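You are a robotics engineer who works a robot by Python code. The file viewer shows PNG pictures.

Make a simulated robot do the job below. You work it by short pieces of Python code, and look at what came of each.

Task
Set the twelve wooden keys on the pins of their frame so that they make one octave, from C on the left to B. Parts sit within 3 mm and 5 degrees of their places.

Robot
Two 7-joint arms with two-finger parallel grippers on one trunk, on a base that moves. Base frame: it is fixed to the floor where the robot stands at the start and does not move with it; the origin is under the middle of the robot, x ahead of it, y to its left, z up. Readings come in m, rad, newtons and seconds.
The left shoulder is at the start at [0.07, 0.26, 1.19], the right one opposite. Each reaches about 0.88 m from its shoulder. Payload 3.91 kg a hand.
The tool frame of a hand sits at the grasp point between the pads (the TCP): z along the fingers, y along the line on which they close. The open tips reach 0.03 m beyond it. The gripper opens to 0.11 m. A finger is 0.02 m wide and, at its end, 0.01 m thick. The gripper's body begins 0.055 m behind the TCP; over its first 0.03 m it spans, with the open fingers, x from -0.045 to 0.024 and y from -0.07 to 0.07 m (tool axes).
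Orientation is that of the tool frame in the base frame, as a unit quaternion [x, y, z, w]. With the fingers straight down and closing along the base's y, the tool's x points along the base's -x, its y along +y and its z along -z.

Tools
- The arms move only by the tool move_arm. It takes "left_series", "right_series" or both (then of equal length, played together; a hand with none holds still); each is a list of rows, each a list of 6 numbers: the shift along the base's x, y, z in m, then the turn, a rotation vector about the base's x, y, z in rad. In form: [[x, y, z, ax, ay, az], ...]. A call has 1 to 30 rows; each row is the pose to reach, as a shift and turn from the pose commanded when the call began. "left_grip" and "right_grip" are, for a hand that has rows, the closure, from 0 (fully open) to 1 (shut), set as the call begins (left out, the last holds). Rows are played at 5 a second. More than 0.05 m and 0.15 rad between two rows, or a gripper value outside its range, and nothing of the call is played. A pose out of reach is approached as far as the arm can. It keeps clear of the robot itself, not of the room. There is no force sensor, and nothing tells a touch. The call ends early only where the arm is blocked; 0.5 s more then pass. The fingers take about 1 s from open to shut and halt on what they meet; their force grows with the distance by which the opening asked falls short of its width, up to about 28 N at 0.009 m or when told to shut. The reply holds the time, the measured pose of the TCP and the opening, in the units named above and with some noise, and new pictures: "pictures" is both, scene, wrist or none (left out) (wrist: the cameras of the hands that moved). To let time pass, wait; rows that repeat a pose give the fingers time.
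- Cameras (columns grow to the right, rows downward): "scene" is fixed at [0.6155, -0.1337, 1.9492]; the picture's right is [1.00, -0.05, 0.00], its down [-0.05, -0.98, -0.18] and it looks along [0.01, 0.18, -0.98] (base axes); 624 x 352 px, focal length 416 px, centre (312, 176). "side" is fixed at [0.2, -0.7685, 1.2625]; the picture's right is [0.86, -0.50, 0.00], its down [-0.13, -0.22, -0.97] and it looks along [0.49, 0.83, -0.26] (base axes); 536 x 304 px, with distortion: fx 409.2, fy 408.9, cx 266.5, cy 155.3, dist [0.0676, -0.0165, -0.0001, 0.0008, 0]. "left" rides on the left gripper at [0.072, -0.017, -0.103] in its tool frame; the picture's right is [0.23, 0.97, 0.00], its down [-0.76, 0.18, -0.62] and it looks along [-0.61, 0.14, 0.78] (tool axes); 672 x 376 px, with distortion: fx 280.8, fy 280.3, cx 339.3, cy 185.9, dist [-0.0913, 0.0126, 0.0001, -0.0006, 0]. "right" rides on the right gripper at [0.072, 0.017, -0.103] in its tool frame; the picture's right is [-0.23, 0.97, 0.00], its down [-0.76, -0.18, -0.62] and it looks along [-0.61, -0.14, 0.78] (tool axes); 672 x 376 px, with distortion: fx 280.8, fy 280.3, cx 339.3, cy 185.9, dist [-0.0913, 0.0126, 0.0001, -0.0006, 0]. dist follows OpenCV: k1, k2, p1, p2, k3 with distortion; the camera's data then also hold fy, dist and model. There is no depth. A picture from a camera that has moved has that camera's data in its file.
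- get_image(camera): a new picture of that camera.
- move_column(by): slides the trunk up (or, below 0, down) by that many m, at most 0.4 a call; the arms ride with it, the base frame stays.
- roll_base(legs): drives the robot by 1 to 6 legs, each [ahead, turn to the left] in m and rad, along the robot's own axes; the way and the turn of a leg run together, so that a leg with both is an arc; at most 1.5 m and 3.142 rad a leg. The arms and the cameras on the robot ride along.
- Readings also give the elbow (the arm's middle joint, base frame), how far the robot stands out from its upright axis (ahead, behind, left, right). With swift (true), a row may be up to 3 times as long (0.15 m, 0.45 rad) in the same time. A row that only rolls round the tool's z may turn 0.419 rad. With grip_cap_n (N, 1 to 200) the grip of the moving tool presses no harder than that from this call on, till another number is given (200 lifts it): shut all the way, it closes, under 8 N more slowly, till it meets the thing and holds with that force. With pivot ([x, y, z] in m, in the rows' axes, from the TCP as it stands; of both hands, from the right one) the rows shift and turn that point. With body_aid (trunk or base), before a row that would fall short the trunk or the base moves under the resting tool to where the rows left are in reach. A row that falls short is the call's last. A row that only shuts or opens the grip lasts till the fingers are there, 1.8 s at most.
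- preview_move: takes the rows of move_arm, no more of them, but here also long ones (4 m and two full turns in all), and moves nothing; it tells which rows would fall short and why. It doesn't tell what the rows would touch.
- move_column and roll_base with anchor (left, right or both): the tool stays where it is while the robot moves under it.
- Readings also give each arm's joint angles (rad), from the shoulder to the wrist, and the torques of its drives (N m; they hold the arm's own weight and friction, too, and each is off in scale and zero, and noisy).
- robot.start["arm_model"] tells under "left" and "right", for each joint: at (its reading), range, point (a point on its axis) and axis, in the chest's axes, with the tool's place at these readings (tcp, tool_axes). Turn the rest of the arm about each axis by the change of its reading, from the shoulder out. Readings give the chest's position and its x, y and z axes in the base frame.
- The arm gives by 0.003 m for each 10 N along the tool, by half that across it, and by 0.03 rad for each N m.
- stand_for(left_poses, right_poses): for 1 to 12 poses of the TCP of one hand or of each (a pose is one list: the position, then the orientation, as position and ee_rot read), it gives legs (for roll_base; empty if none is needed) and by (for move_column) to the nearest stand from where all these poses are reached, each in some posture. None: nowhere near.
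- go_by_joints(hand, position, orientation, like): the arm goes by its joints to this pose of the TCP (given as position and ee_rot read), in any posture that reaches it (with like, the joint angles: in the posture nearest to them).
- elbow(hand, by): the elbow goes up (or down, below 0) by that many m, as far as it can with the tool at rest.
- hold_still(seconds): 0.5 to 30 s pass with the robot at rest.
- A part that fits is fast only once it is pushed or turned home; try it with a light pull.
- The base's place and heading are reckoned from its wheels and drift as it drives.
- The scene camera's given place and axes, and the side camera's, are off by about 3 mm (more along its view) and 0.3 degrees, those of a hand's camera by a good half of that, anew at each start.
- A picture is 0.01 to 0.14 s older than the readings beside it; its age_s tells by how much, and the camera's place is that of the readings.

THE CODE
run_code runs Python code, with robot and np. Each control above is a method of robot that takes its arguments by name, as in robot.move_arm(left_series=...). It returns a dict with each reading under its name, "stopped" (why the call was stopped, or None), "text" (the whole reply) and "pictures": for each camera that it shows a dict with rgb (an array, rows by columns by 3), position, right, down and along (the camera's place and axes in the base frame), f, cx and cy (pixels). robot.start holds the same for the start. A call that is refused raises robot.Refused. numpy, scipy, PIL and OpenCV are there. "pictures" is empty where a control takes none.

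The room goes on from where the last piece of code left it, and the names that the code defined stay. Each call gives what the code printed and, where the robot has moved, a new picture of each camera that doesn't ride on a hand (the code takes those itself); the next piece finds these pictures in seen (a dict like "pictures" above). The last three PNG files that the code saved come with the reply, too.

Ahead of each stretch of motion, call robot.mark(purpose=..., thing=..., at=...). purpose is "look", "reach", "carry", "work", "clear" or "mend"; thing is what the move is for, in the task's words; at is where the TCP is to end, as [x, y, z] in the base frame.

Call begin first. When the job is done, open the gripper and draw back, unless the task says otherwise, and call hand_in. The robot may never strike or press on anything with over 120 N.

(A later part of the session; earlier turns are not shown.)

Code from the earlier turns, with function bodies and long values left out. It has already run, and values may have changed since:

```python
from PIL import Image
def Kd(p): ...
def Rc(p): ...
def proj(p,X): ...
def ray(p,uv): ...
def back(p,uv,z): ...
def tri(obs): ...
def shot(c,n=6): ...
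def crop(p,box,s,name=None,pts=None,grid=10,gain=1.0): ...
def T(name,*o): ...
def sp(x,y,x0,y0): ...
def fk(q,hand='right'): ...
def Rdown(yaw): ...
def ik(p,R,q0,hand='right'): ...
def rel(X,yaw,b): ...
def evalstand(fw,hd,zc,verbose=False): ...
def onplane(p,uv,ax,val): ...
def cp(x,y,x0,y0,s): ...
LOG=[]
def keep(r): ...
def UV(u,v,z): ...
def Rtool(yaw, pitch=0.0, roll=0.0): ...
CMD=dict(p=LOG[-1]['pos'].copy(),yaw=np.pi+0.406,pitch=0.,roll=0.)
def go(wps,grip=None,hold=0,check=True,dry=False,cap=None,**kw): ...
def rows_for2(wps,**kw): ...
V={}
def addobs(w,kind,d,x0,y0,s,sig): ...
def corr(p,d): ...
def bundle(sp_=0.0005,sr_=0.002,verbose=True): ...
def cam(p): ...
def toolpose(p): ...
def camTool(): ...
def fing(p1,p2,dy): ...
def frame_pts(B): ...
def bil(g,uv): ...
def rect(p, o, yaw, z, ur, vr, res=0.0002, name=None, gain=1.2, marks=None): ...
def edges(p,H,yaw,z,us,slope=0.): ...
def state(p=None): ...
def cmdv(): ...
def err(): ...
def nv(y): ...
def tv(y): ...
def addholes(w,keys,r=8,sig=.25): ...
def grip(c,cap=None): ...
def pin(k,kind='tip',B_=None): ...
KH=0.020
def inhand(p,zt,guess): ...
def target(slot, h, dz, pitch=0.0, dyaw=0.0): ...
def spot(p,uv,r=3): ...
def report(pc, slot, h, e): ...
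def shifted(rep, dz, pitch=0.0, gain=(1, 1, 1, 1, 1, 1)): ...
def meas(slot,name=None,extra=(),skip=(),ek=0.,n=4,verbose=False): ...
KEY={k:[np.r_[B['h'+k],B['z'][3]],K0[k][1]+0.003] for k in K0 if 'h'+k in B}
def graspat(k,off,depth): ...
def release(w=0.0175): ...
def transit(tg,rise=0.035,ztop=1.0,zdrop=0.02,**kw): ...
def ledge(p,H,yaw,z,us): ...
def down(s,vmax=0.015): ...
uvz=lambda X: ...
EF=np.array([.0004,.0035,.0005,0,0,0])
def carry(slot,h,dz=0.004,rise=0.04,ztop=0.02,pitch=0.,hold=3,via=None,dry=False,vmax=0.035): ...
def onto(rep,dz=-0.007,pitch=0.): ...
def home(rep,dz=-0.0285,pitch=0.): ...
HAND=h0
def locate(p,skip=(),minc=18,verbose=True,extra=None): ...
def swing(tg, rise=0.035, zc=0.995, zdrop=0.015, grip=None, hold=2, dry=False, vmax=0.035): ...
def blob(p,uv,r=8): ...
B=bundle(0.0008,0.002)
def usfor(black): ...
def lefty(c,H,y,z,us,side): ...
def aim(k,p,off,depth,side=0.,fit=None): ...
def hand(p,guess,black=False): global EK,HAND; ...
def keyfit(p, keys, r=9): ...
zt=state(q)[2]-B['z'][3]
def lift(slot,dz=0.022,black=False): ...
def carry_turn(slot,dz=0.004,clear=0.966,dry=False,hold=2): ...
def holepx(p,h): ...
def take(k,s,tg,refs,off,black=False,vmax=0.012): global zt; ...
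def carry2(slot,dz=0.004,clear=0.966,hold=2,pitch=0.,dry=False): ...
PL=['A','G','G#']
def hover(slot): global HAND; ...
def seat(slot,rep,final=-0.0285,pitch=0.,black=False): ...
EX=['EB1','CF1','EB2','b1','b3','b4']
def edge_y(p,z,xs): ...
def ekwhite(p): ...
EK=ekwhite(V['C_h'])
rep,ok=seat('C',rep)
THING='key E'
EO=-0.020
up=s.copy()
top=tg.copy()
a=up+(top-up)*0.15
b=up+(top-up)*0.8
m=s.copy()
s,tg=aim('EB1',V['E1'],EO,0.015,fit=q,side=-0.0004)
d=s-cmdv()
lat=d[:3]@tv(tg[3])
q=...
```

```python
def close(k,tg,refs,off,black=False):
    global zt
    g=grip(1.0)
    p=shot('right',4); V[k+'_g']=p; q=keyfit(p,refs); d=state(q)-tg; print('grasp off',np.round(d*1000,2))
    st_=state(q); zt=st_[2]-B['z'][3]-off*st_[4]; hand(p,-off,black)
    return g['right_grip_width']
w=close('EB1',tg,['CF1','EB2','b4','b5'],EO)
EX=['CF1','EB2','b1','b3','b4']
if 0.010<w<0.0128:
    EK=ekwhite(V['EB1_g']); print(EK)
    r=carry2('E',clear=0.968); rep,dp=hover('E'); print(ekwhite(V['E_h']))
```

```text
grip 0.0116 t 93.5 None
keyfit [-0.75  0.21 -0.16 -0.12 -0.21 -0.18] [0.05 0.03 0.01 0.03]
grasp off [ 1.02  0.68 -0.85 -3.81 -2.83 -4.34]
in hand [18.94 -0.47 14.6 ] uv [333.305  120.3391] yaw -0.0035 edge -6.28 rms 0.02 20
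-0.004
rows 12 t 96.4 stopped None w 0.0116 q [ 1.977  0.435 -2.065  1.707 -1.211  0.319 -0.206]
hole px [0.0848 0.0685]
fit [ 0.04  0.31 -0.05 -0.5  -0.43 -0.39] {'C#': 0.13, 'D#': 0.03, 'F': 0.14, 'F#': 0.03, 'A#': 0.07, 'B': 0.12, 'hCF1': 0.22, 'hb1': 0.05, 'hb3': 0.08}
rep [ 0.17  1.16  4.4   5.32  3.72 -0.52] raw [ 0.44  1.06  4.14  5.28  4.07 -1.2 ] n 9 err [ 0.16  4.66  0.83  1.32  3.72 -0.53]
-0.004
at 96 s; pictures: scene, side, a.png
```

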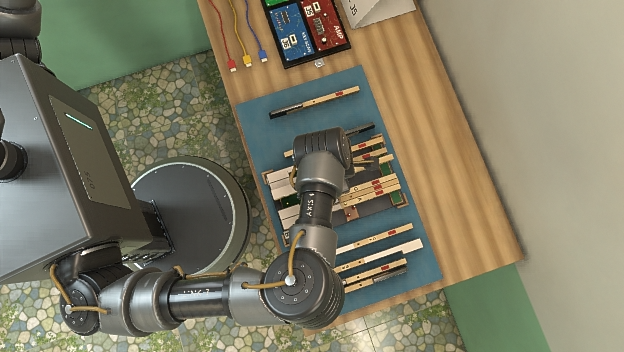

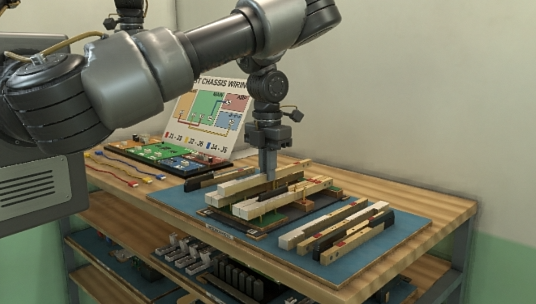

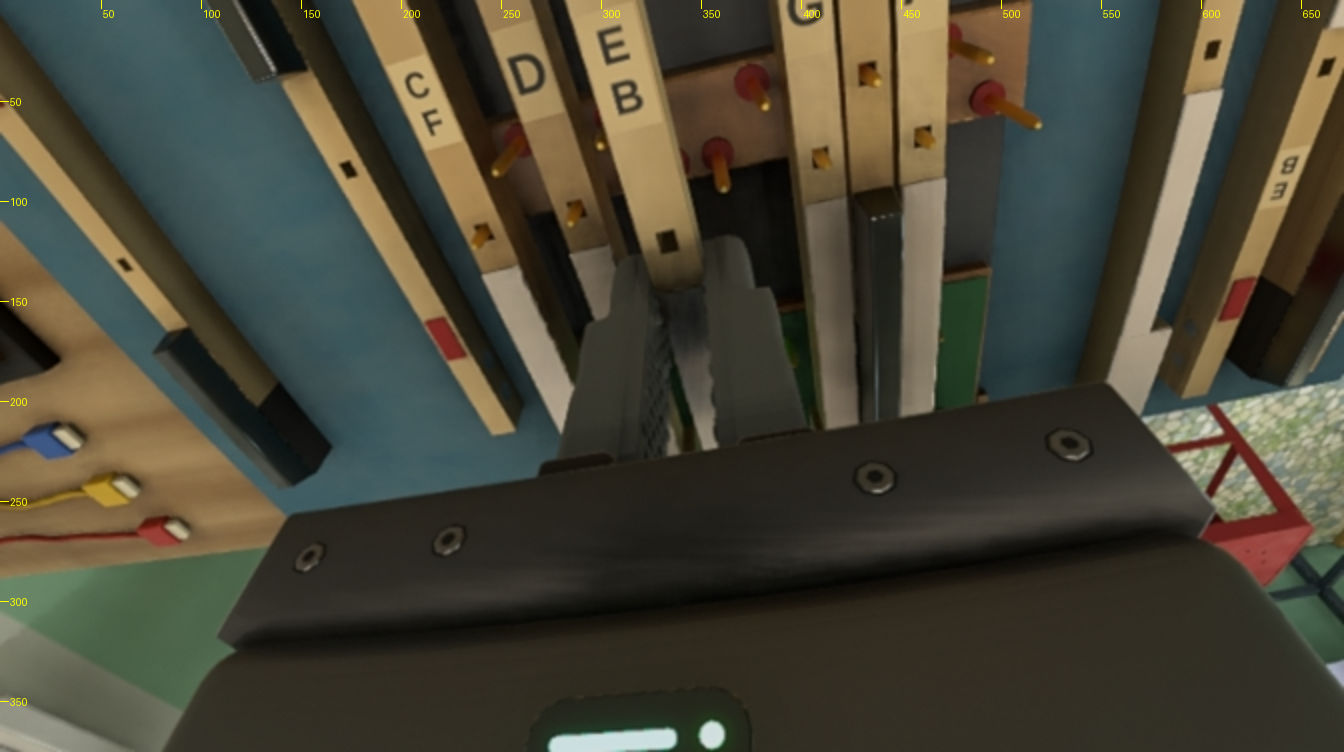

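```python
for w_ in ('EB1_g','E_h'):
    print(w_,np.round(edge_y(V[w_],zt-0.0014,[-0.045,-0.04,-0.035,-0.03,-0.025])*1000,2),np.round(edge_y(V[w_],zt,[0.02,0.025,0.03,0.035,0.04,0.045,0.05,0.055])*1000,2))
EK=-0.0035
rep=meas('E',extra=EX,ek=EK,skip=PL)
rep,ok=seat('E',rep); print(ok)
```

```text
EB1_g [-6.35 -6.41 -6.41 -6.19 -6.38] [-6.83 -6.79 -6.78 -6.81 -6.85 -6.83 -6.86 -6.88]
E_h [-6.17 -6.34 -6.36 -6.48 -6.56] [-6.78 -6.79 -6.79 -6.79 -6.83 -6.81 -6.84 -6.88]
rep [ 0.17  1.16  4.4   4.82  3.72 -0.51] raw [ 0.44  1.06  4.14  4.78  4.07 -1.2 ] n 9 err [ 0.16  4.66  0.83  1.32  3.73 -0.51]
rows 3 t 97.1 stopped None pos [0.6683 0.0322 0.9835] cmd [0.6675 0.0303 0.9831 0.2774 0.     0.    ] w 0.0116 q [ 1.972  0.438 -2.066  1.707 -1.208  0.312 -0.208] chest 1.1894
rep [ 0.14 -0.3   0.95  4.52  3.76 -0.51] raw [ 0.09 -1.28  0.57  5.37  3.43 -1.12] n 9 err [ 0.41  4.15  0.28  2.95  3.76 -0.51]
rows 4 t 98.1 stopped None pos [0.6671 0.0326 0.9769] cmd [0.6674 0.0305 0.9762 0.2756 0.     0.    ] w 0.0116 q [ 1.96   0.44  -2.068  1.709 -1.201  0.3   -0.208] chest 1.1894
rep [-0.16 -0.66 -5.64  5.15  3.34  1.07] raw [-2.06 -0.63 -4.82  3.69  1.98  0.37] n 9 err [0.41 3.45 0.64 5.38 3.33 1.06]
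hole px [-0.0252  0.0163] [20.55 -1.67  6.   -2.18 -0.19  0.07  0.  ]
stop: check
False
at 98 s; pictures: scene, side
```

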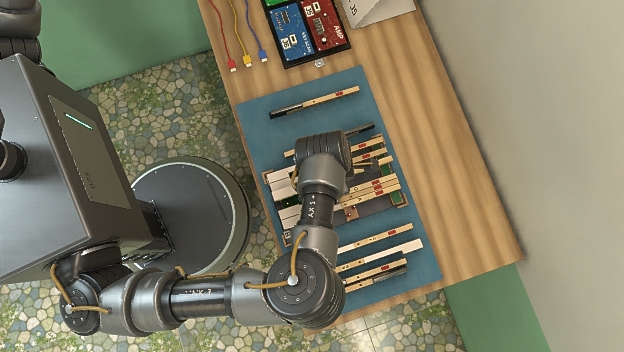

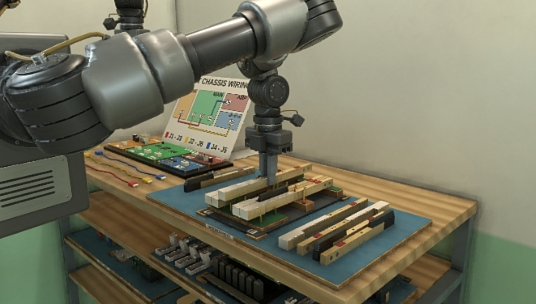

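```python
EK=-0.0045
rep=meas('E',extra=EX,ek=EK,skip=PL)
m=shifted(rep,-0.010,gain=(.5,.4,1,0,0,0)); s=shifted(rep,-0.017,gain=(.5,.6,1,.45,.3,0))
r=go([m,s],vmax=0.004,hold=1,check=False)
rep=meas('E','E_mid',extra=EX,ek=EK,skip=PL); print('front',(rep[1]-0.133*rep[3])*1000)
if abs(rep[1]-0.133*rep[3])<0.0008:
    s=shifted(rep,-0.0285,gain=(.5,.5,1,0,0,0)); r=go([s],vmax=0.004,hold=1,check=False)
    rep=meas('E','E_in',extra=EX,ek=EK,skip=PL); print(LOG[-1]['tq'])
    crop(V['E_in'],(200,0,480,240),5,'a.png',gain=1.3,grid=20)
```

```text
rep [-0.16 -0.67 -5.64  6.15  3.34  1.06] raw [-2.06 -0.63 -4.82  4.69  1.98  0.37] n 9 err [0.41 3.45 0.65 5.39 3.34 1.05]
rows 5 t 99.3 stopped None pos [0.669  0.0325 0.9648] cmd [ 0.6674  0.031   0.9648  0.2728 -0.001   0.    ] w 0.0116 q [ 1.936  0.438 -2.072  1.703 -1.192  0.279 -0.201] chest 1.1894
rep [  0.4   -0.56 -17.59  -3.37   3.11  -0.78] raw [  0.73  -1.06 -17.9   -4.97   3.07  -0.62] n 9 err [ 0.88  3.47  0.05 -1.37  4.12 -0.76]
front -0.11423070387240605
rows 5 t 100.7 stopped None pos [0.6682 0.0327 0.9545] cmd [ 0.6671  0.0312  0.9539  0.2728 -0.001   0.    ] w 0.0116 q [ 1.915  0.436 -2.075  1.7   -1.182  0.262 -0.199] chest 1.1894
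rep [ -0.09  -0.25 -27.76  -3.06   2.25  -0.81] raw [  0.63   0.22 -27.98  -3.56   2.73  -0.66] n 9 err [ 0.62  3.42  0.81 -1.05  3.26 -0.79]
[21.19 -1.37  5.69 -2.28 -0.23  0.15 -0.07]
at 101 s; pictures: scene, side, a.png
```

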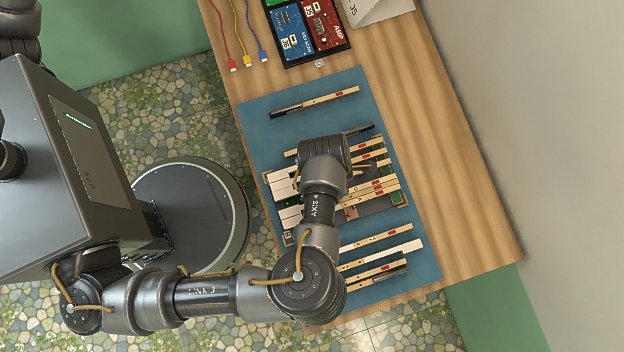

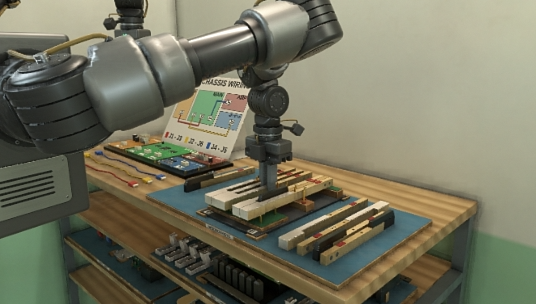

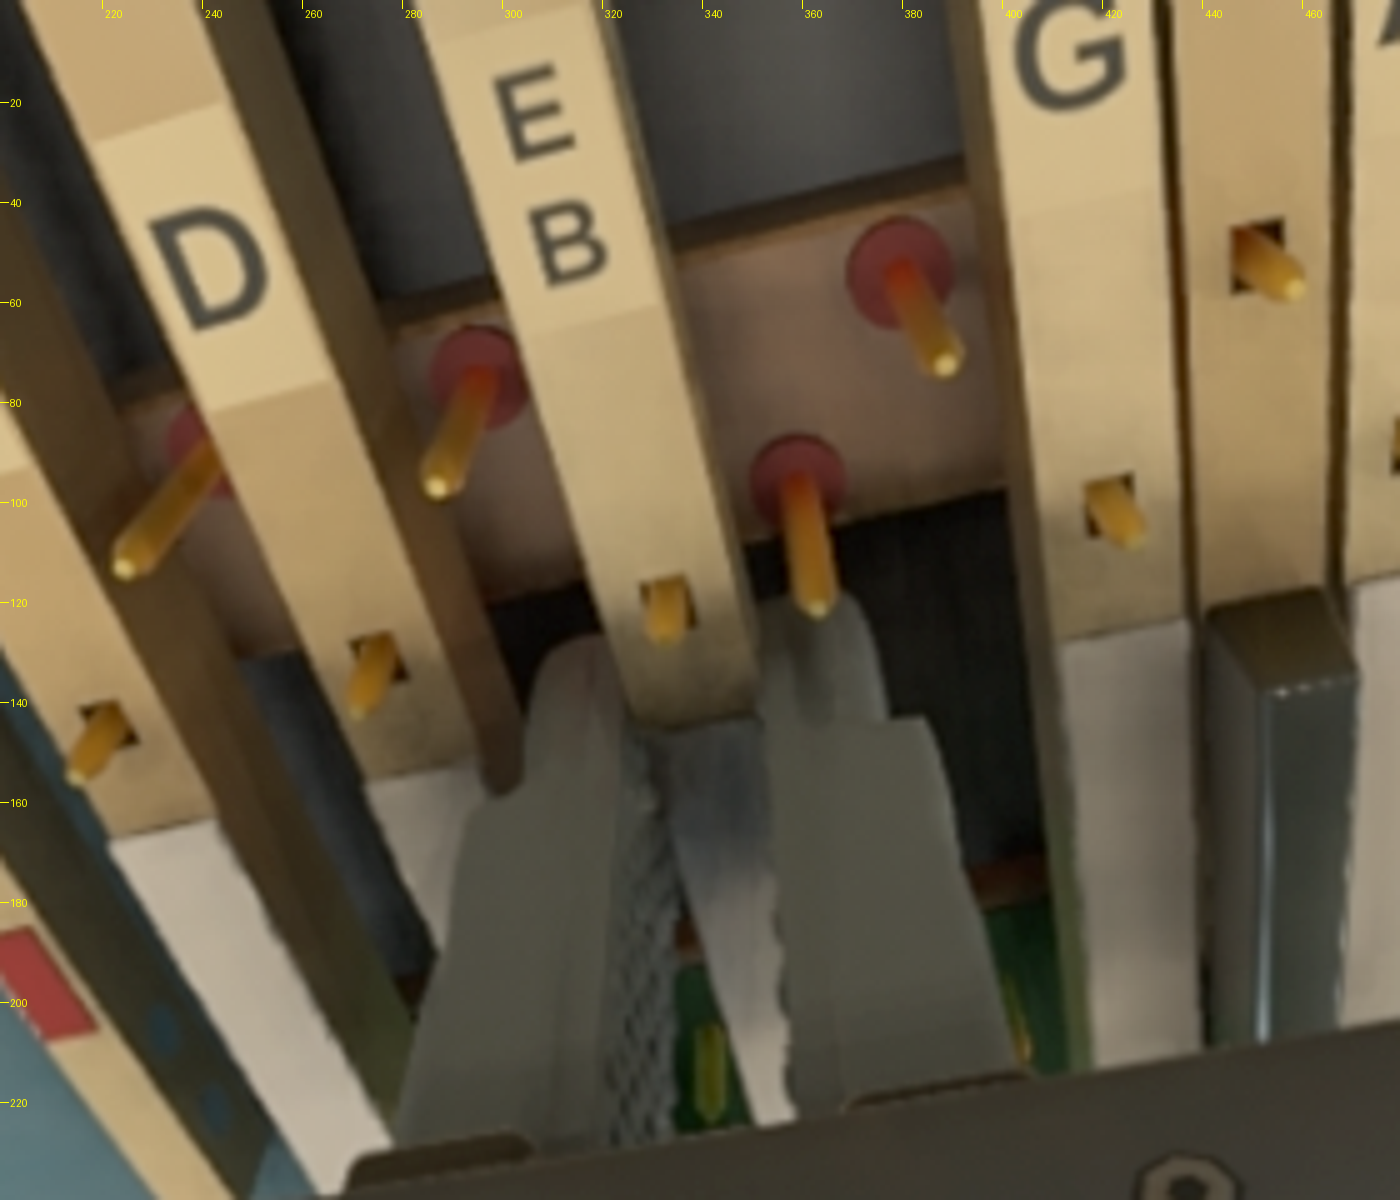

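```python
PL.append('E')
release()
THING='key F'; FO=-0.020
robot.mark(purpose='reach',thing=THING,at=graspat('CF1',FO,0.0055)[:3].tolist())
def over(tg,rise=0.033,ztop=0.985,zc=0.999,hold=2):
    s=cmdv(); up=s.copy(); up[2]+=rise; up[4:]=0; top=tg.copy(); top[2]=max(ztop,tg[2]+0.01)
    a=up+(top-up)*0.15; a[2]=max(zc,up[2]); b=up+(top-up)*0.8; b[2]=max(zc-0.002,top[2])
    return go([up,a,b,top,tg],vmax=0.033,hold=hold)
r=over(graspat('CF1',FO,-0.012)-EF)
V['F0']=shot('right',4); q=keyfit(V['F0'],['CF1','EB2','b4','b5'])
s,tg=aim('CF1',V['F0'],FO,0.0055,fit=q,side=-0.0003)
r=down(s,vmax=0.008)
w=close('CF1',tg,['EB2','b4','b5'],FO); print(ekwhite(V['CF1_g']))
crop(V['CF1_g'],(240,0,470,230),6,'a.png',gain=1.6,grid=20)
```

```text
grip 0.0164 t 101.5 None
rows 11 t 104.1 stopped None pos [ 0.7138 -0.1298  0.9543] cmd [ 0.7126 -0.1304  0.9529  0.2802  0.      0.    ] w 0.0164 q [ 2.009  0.785 -2.224  1.735 -1.192  0.246 -0.548] chest 1.1896
keyfit [-0.81  0.51  0.32 -0.57 -1.05  0.52] [0.02 0.09 0.04 0.13]
CF1 hole moved [ 0.01 -0.01  0.  ] dyaw -0.0046 edge 6.32 rms 0.035 21
E [1.32 2.07 1.75] [1.1 1.7 2. ]
rows 4 t 105.2 stopped None pos [ 0.7137 -0.1283  0.9342] cmd [ 0.7117 -0.1291  0.9342  0.2756  0.      0.    ] w 0.0164 q [ 1.963  0.778 -2.222  1.726 -1.166  0.216 -0.545] chest 1.1896
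grip 0.0118 t 106.0 None
keyfit [-0.44 -0.21  0.39  0.11 -0.68  0.  ] [0.02 0.04 0.07]
grasp off [-0.23  1.54 -0.65 -2.9   2.43  0.09]
in hand [19.59 -0.51 24.4 ] uv [333.1959 110.2094] yaw 0.0018 edge -6.27 rms 0.026 19
-0.0020562701589986005
at 106 s; pictures: scene, side, a.png
```

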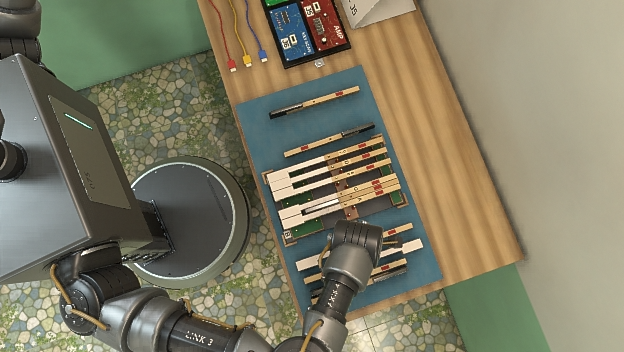

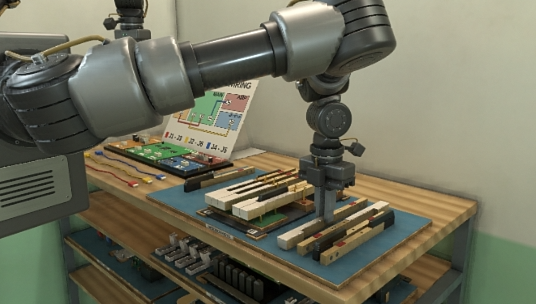

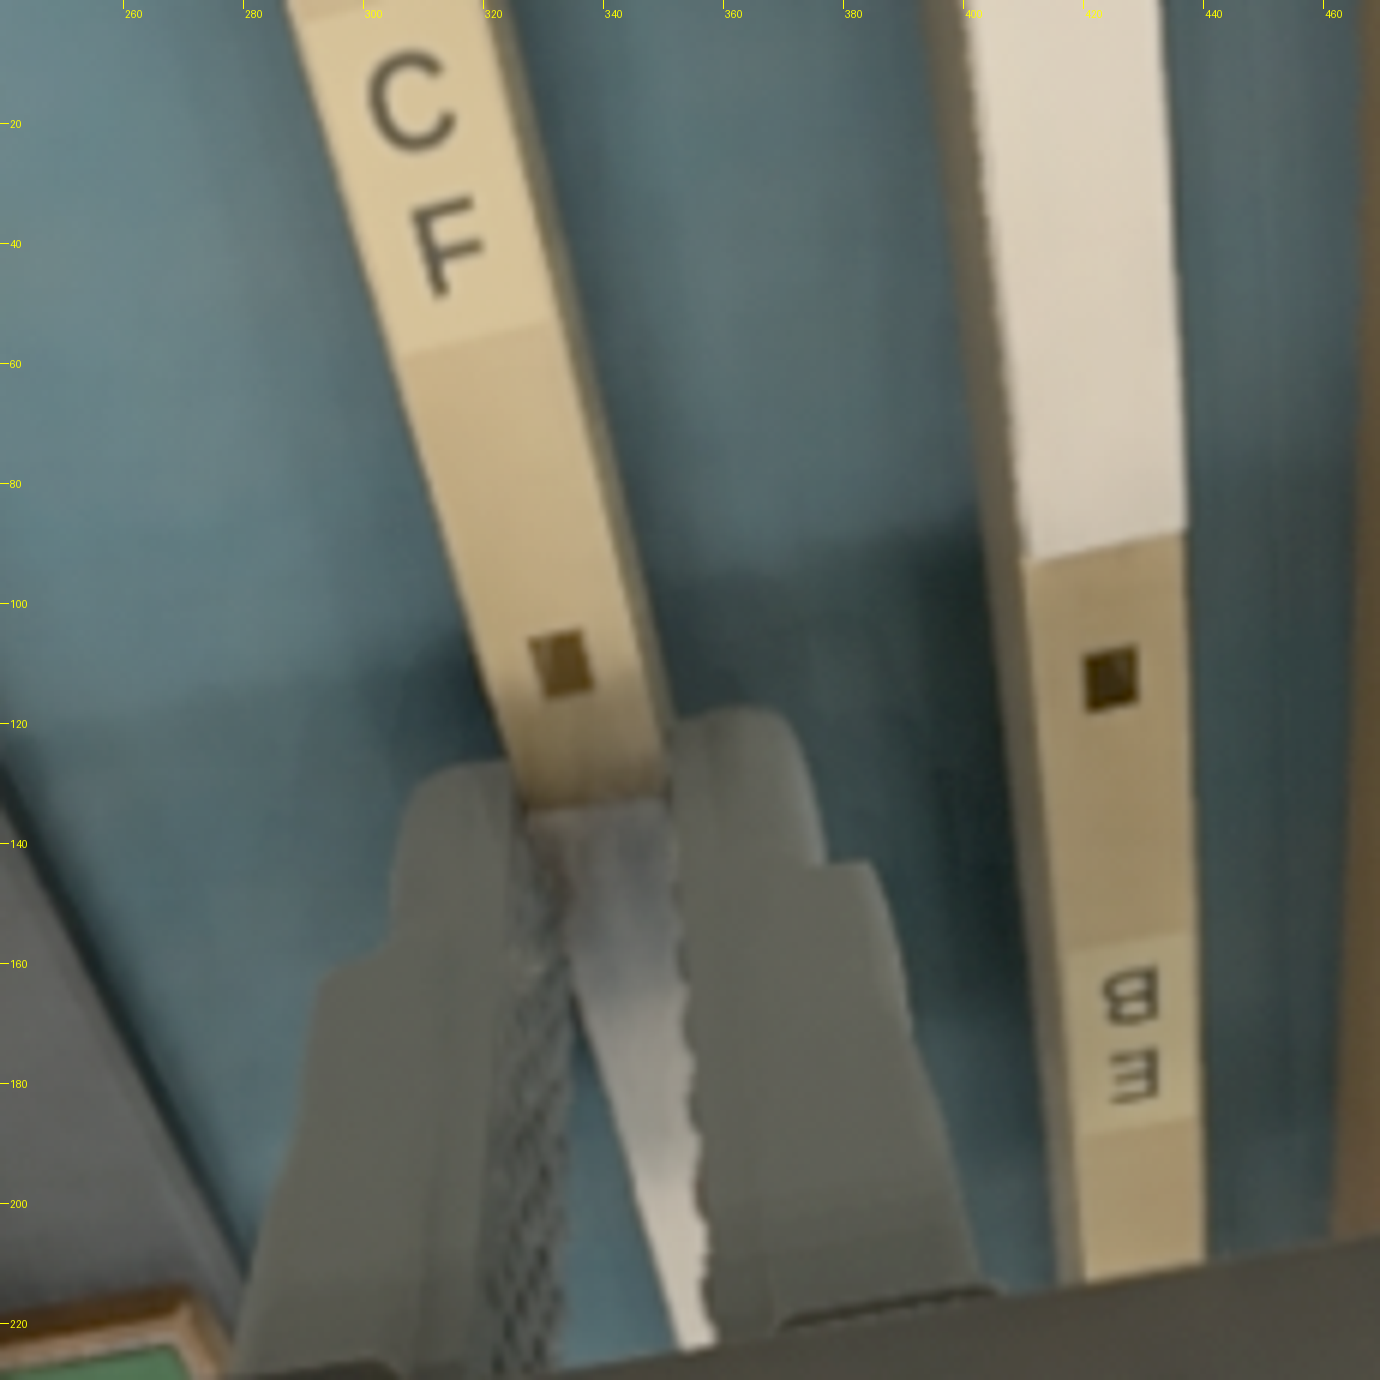

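```python
ok=lift('F',dz=0.016); print(ok,ekwhite(V['lift']))
EX=['EB2','b1','b3','b4','b5']
def carry3(slot,dz=0.004,clear=0.968,pitch=0.,hold=2):
    tg=target(slot,HAND,dz,pitch)-EF; zc=clear+zt+KH
    s=cmdv(); up=s.copy(); up[2]=0.935+zt+KH; top=tg.copy(); top[2]=zc
    L=np.linalg.norm((top-s)[:2]); a=s+(top-s)*min(0.4,0.025/L); a[2]=zc
    return go([up,a,top,tg],vmax=0.026,hold=hold)
if ok:
    EK=0.0
    r=carry3('F',clear=0.970,pitch=0.02); rep,dp=hover('F')
    for w_ in ('lift','F_h'): print(w_,np.round(edge_y(V[w_],zt-0.0014,[-0.045,-0.04,-0.035,-0.03,-0.025])*1000,2),np.round(edge_y(V[w_],zt,[0.02,0.025,0.03,0.035,0.04,0.045,0.05,0.055])*1000,2))
```

```text
rows 2 t 106.8 stopped None pos [ 0.713  -0.1287  0.9525] cmd [ 0.7117 -0.1291  0.9502  0.2756  0.      0.    ] w 0.0117 q [ 1.995  0.784 -2.211  1.733 -1.196  0.241 -0.538] chest 1.1896
in hand [19.58 -0.51 24.4 ] uv [333.1964 110.2323] yaw 0.0022 edge -6.27 rms 0.025 19
True -0.002605774200953384
rows 12 t 109.5 stopped None pos [0.6695 0.0206 0.9961] cmd [0.6697 0.0178 0.9954 0.2793 0.02   0.    ] w 0.0117 q [ 2.007  0.475 -2.068  1.744 -1.218  0.312 -0.208] chest 1.1889
hole px [ 0.0246 -0.0154]
fit [ 0.9   0.46 -0.01 -1.03 -2.86  0.46] {'C#': 0.08, 'D#': 0.03, 'F#': 0.07, 'A#': 0.14, 'B': 0.38, 'hEB2': 0.08, 'hb1': 0.08, 'hb3': 0.21}
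rep [-0.21  0.18  4.98 -3.34 20.76 -0.81] raw [ 0.39  0.55  4.63 -1.2  21.31 -2.94] n 8 err [ 0.08  3.72  1.46 -3.34  0.76 -0.74]
lift [-6.63 -6.64 -6.53 -6.54 -6.41] [-6.79 -6.77 -6.76 -6.73 -6.78 -6.73 -6.7  -6.72]
F_h [-6.32 -6.27 -6.02 -5.8  -5.67] [-6.76 -6.7  -6.7  -6.62 -6.68 -6.59 -6.44 -6.54]
at 110 s; pictures: scene, side, a.png
```

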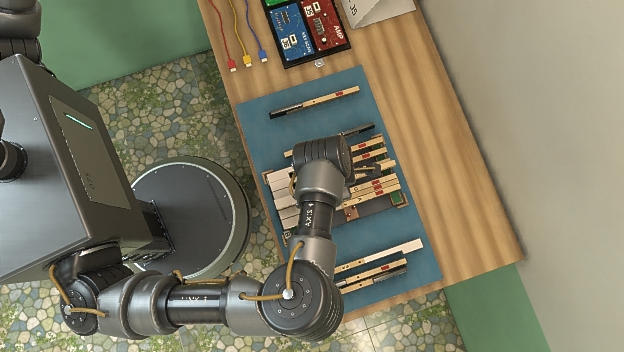

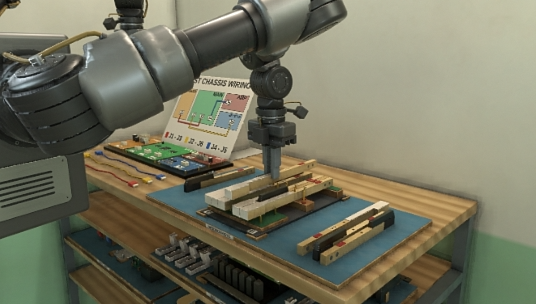

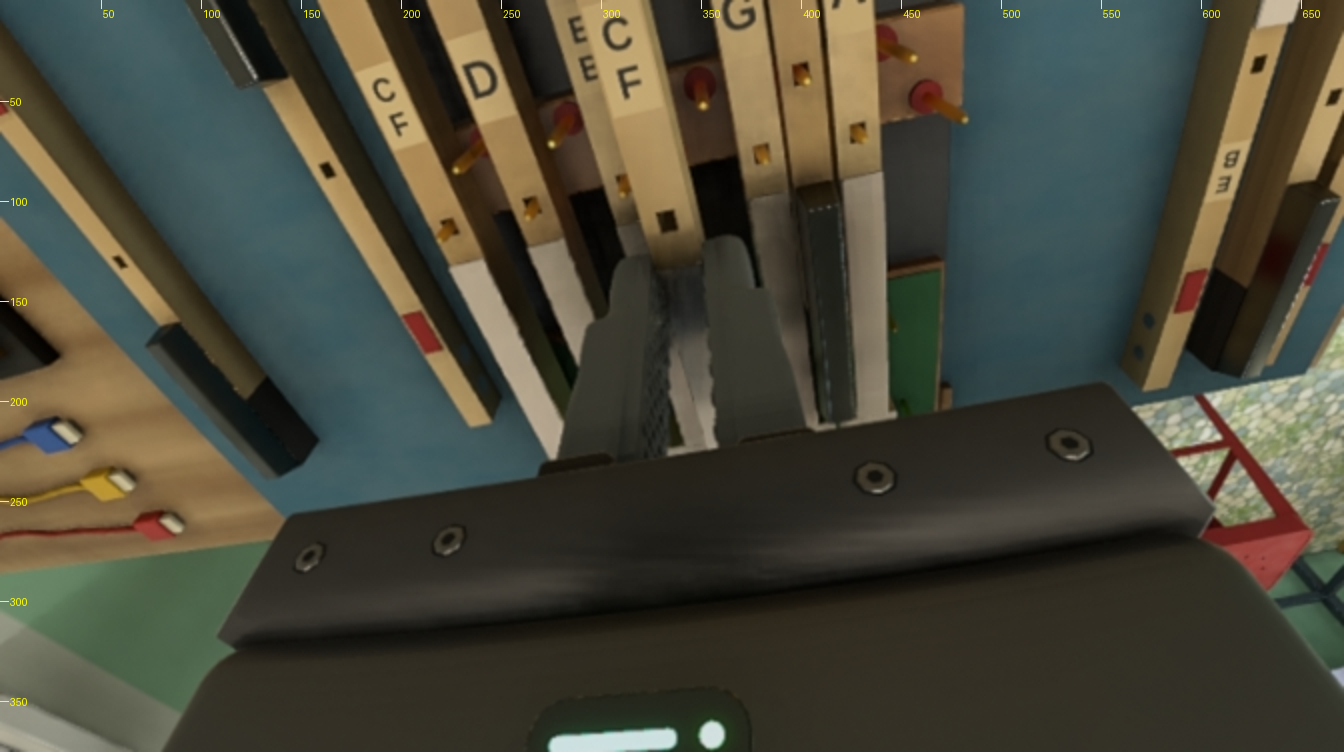

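```python
EK=-0.001
rep=meas('F',extra=EX,ek=EK,skip=PL)
s=shifted(rep,-0.003,gain=(.7,1,1,.6,0,0)); r=go([s],vmax=0.003,hold=1,ease=False,check=False)
rep=meas('F','F_on',extra=EX,ek=EK,skip=PL); print('front',(rep[1]-0.15*rep[3])*1000,'rear',(rep[1]+0.14*rep[3])*1000,holepx(V['F_on'],HAND))
if abs(rep[1]-0.15*rep[3])<0.0006 and rep[2]<-0.002:
    s=shifted(rep,-0.012,gain=(.5,.5,1,0,0,0)); r=go([s],vmax=0.003,hold=1,ease=False,check=False)
    rep=meas('F','F_mid',extra=EX,ek=EK,skip=PL); print('front',(rep[1]-0.15*rep[3])*1000,'rear',(rep[1]+0.14*rep[3])*1000,holepx(V['F_mid'],HAND),LOG[-1]['tq'])
    crop(V['F_mid'],(240,0,470,230),6,'a.png',gain=1.6,grid=20)
sd_=shot('side',6); crop(sd_,(200,140,360,250),9,'b.png',gain=1.2)
```

```text
rep [-0.21  0.18  4.98 -2.34 20.76 -0.82] raw [ 0.39  0.55  4.63 -0.2  21.31 -2.94] n 8 err [ 0.08  3.72  1.47 -3.34  0.76 -0.75]
rows 4 t 110.6 stopped None pos [0.6702 0.0196 0.989 ] cmd [0.6699 0.0176 0.9874 0.2807 0.02   0.    ] w 0.0117 q [ 1.991  0.475 -2.072  1.742 -1.208  0.297 -0.209] chest 1.1889
rep [ 0.38 -0.22 -3.63 -1.49 19.72  0.74] raw [ 0.2  -0.49 -3.43 -1.91 19.2  -0.52] n 8 err [ 0.62  3.59  0.86 -3.9  -0.29  0.79]
front 0.005331467826758094 rear -0.42766097111607826 [-0.0176  0.0294]
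rows 4 t 111.5 stopped None pos [0.6704 0.0205 0.9788] cmd [0.6697 0.0177 0.9791 0.2807 0.02   0.    ] w 0.0117 q [ 1.974  0.476 -2.073  1.742 -1.199  0.279 -0.209] chest 1.1889
rep [  0.43  -0.06 -12.24  -0.39  20.59   2.4 ] raw [  0.37  -0.79 -11.94   1.55  20.39   2.32] n 8 err [ 0.83  3.6   0.6  -2.79  0.58  2.43]
front -0.005458000165041342 rear -0.11789045658540959 [-0.0369  0.1629] [19.54 -0.02  5.06 -1.94 -0.63 -0.18  0.08]
at 112 s; pictures: scene, side, a.png, b.png
```

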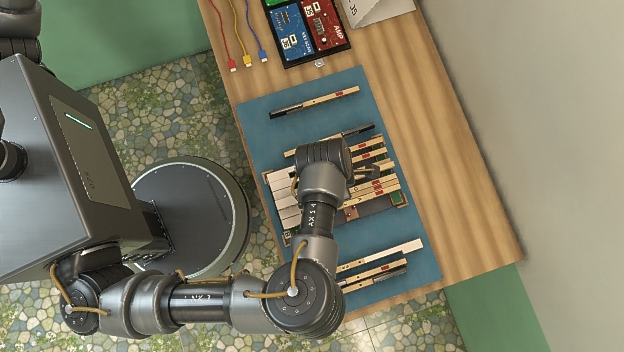

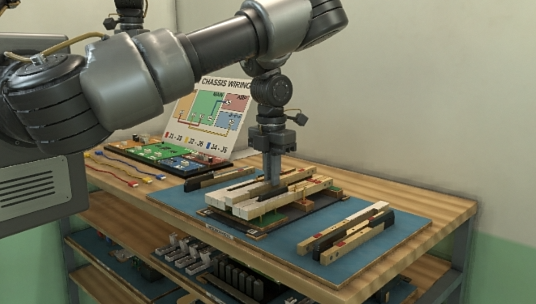

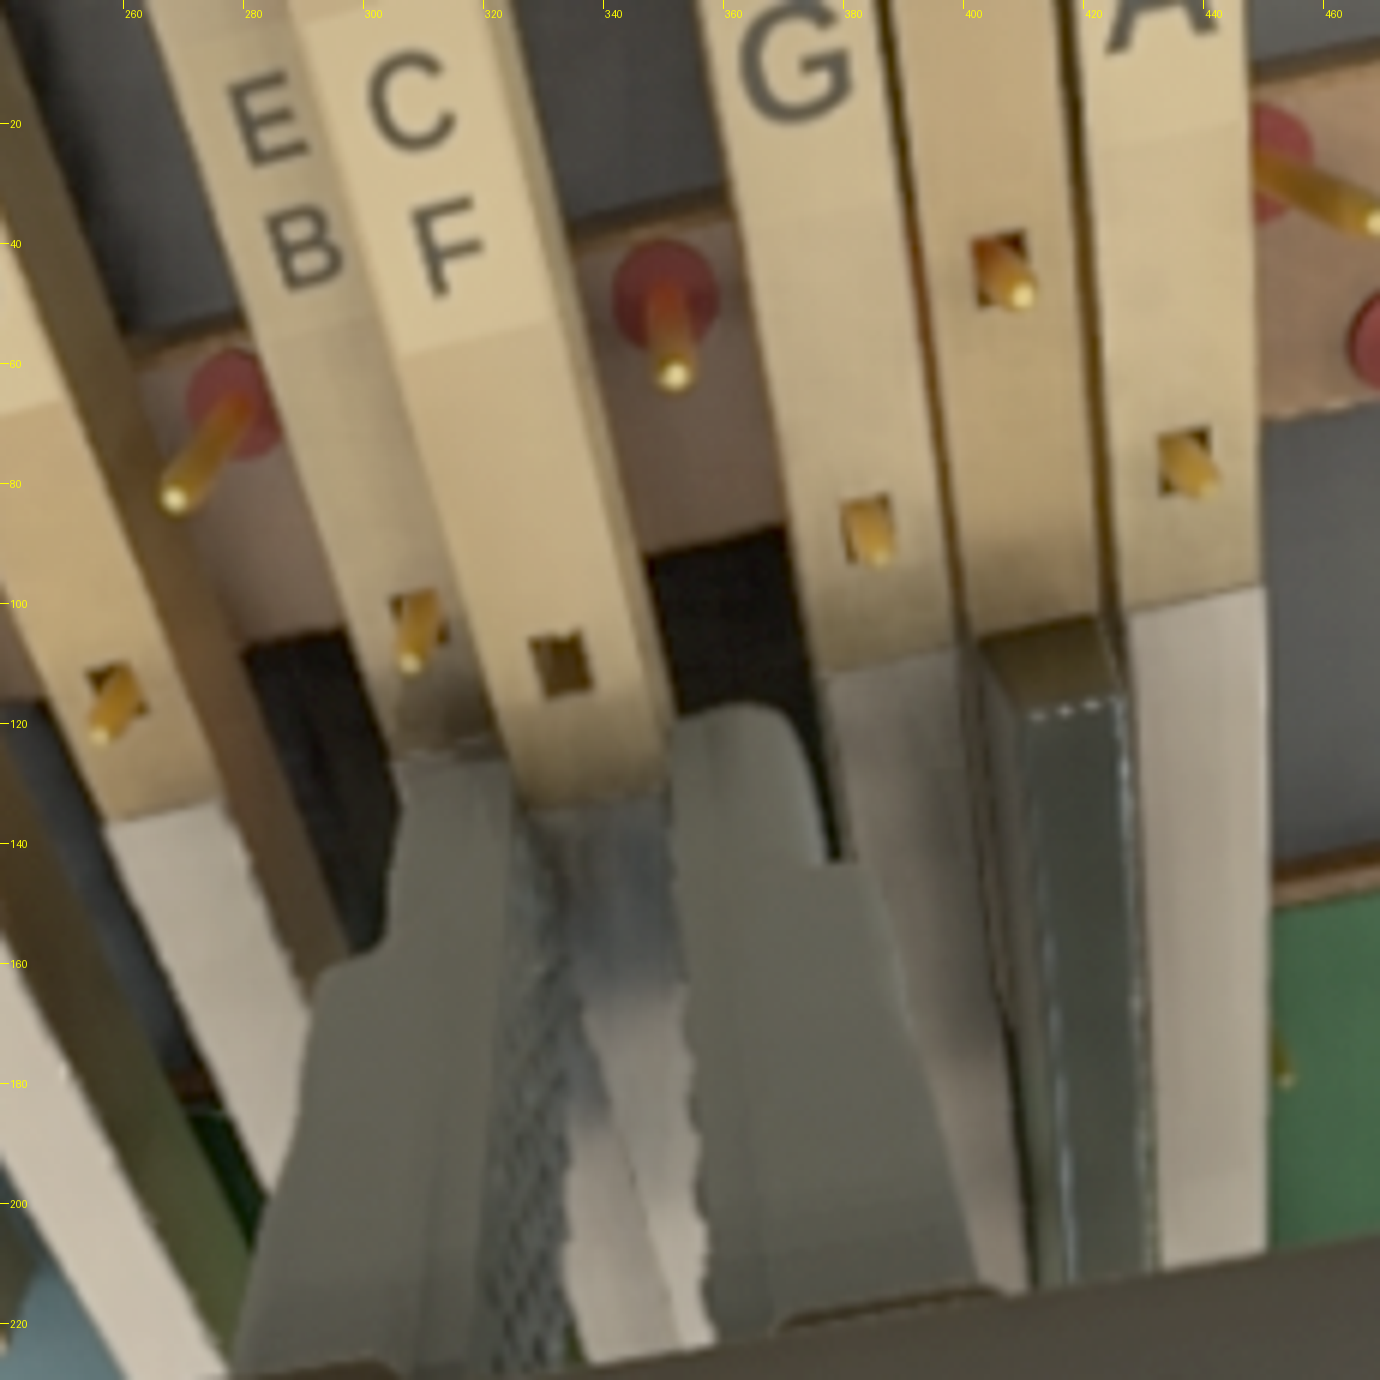

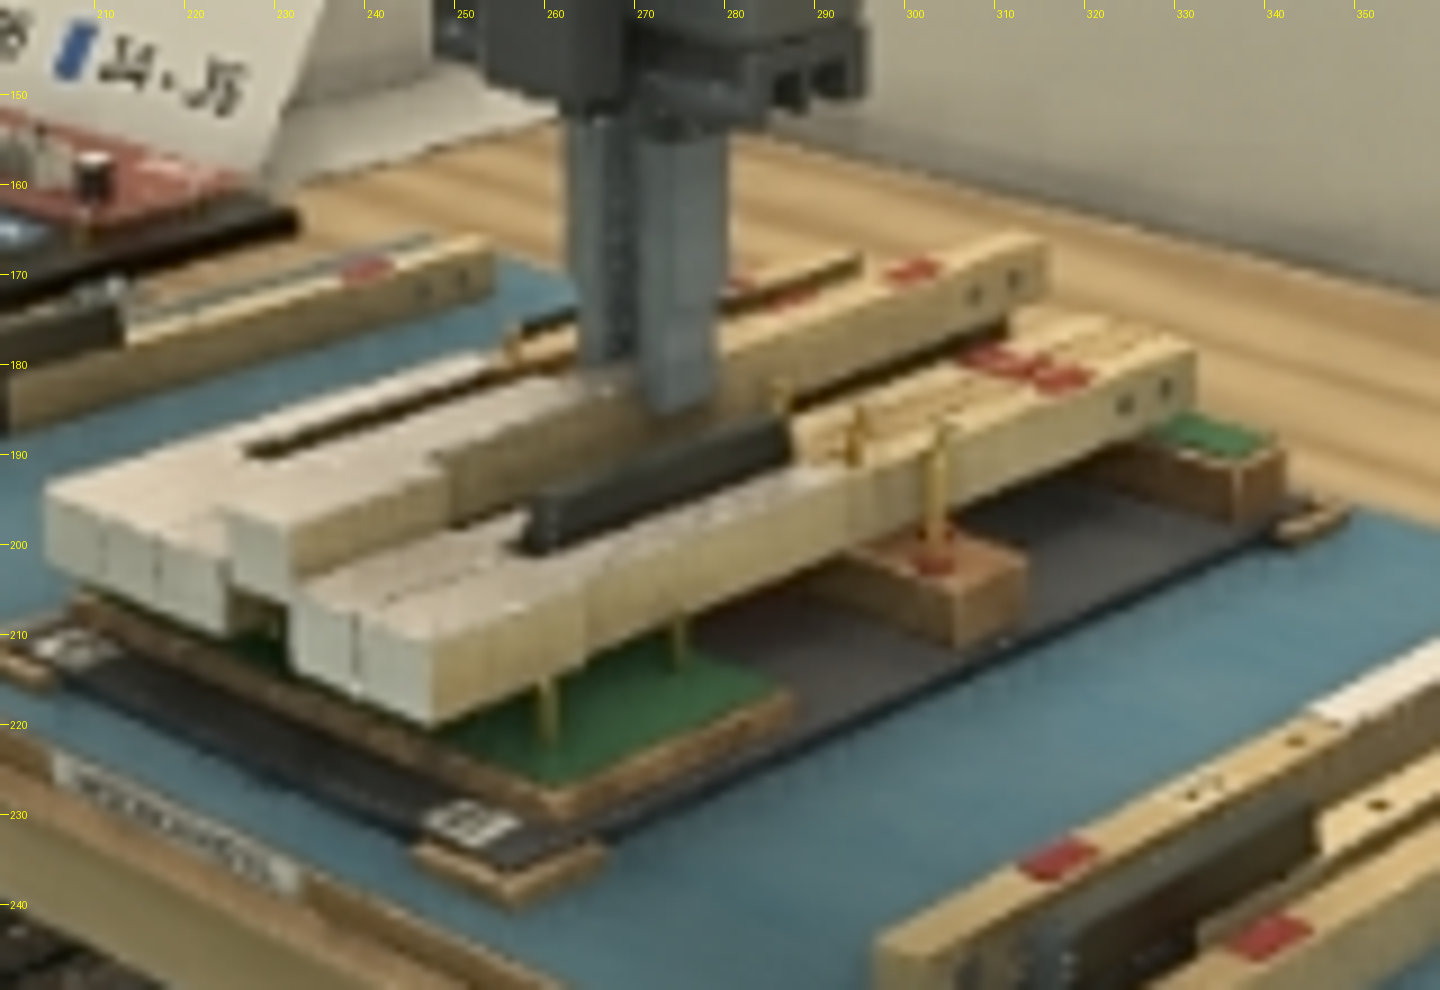

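```python
s=shifted(rep,-0.0202,pitch=0.008,gain=(.5,.5,1,0,0,0)); r=go([s],vmax=0.003,hold=1,ease=False,check=False)
rep=meas('F','F_in',extra=EX,ek=EK,skip=PL); print('front',(rep[1]-0.15*rep[3])*1000,holepx(V['F_in'],HAND),LOG[-1]['tq'])
a=crop(V['F_in'],(260,0,420,230),5,gain=1.5,grid=20); sd_=shot('side',6); c1=crop(sd_,(200,160,350,230),10,gain=1.2)
if rep[2]<-0.0188 and abs(rep[1]-0.133*rep[3])<0.001:
    release()
    V['F_rel']=shot('right',4); b=crop(V['F_rel'],(260,0,420,230),5,gain=1.5,grid=20)
    Image.fromarray(np.hstack([np.array(a),np.array(b)])).save('a.png')
    sd_=shot('side',6); c2=crop(sd_,(200,160,350,230),10,gain=1.2); Image.fromarray(np.vstack([np.array(c1),np.array(c2)])).save('b.png')
else: a.save('a.png'); c1.save('b.png')
```

```text
rows 4 t 112.5 stopped None pos [0.6697 0.0186 0.9717] cmd [0.6691 0.0176 0.971  0.2807 0.028  0.    ] w 0.0117 q [ 1.96   0.482 -2.075  1.754 -1.189  0.253 -0.202] chest 1.1907
rep [ -0.13  -0.08 -19.83   1.34  29.14   3.29] raw [ -0.07  -1.09 -18.84   1.59  28.82   3.35] n 7 err [ 0.51  3.37  0.96 -1.06  1.13  3.28]
front -0.2862747057050376 [-0.043   0.4039] [19.56  0.03  5.18 -1.8  -0.66 -0.19  0.1 ]
grip 0.0166 t 113.3 None
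at 113 s; pictures: scene, side, a.png, b.png
```

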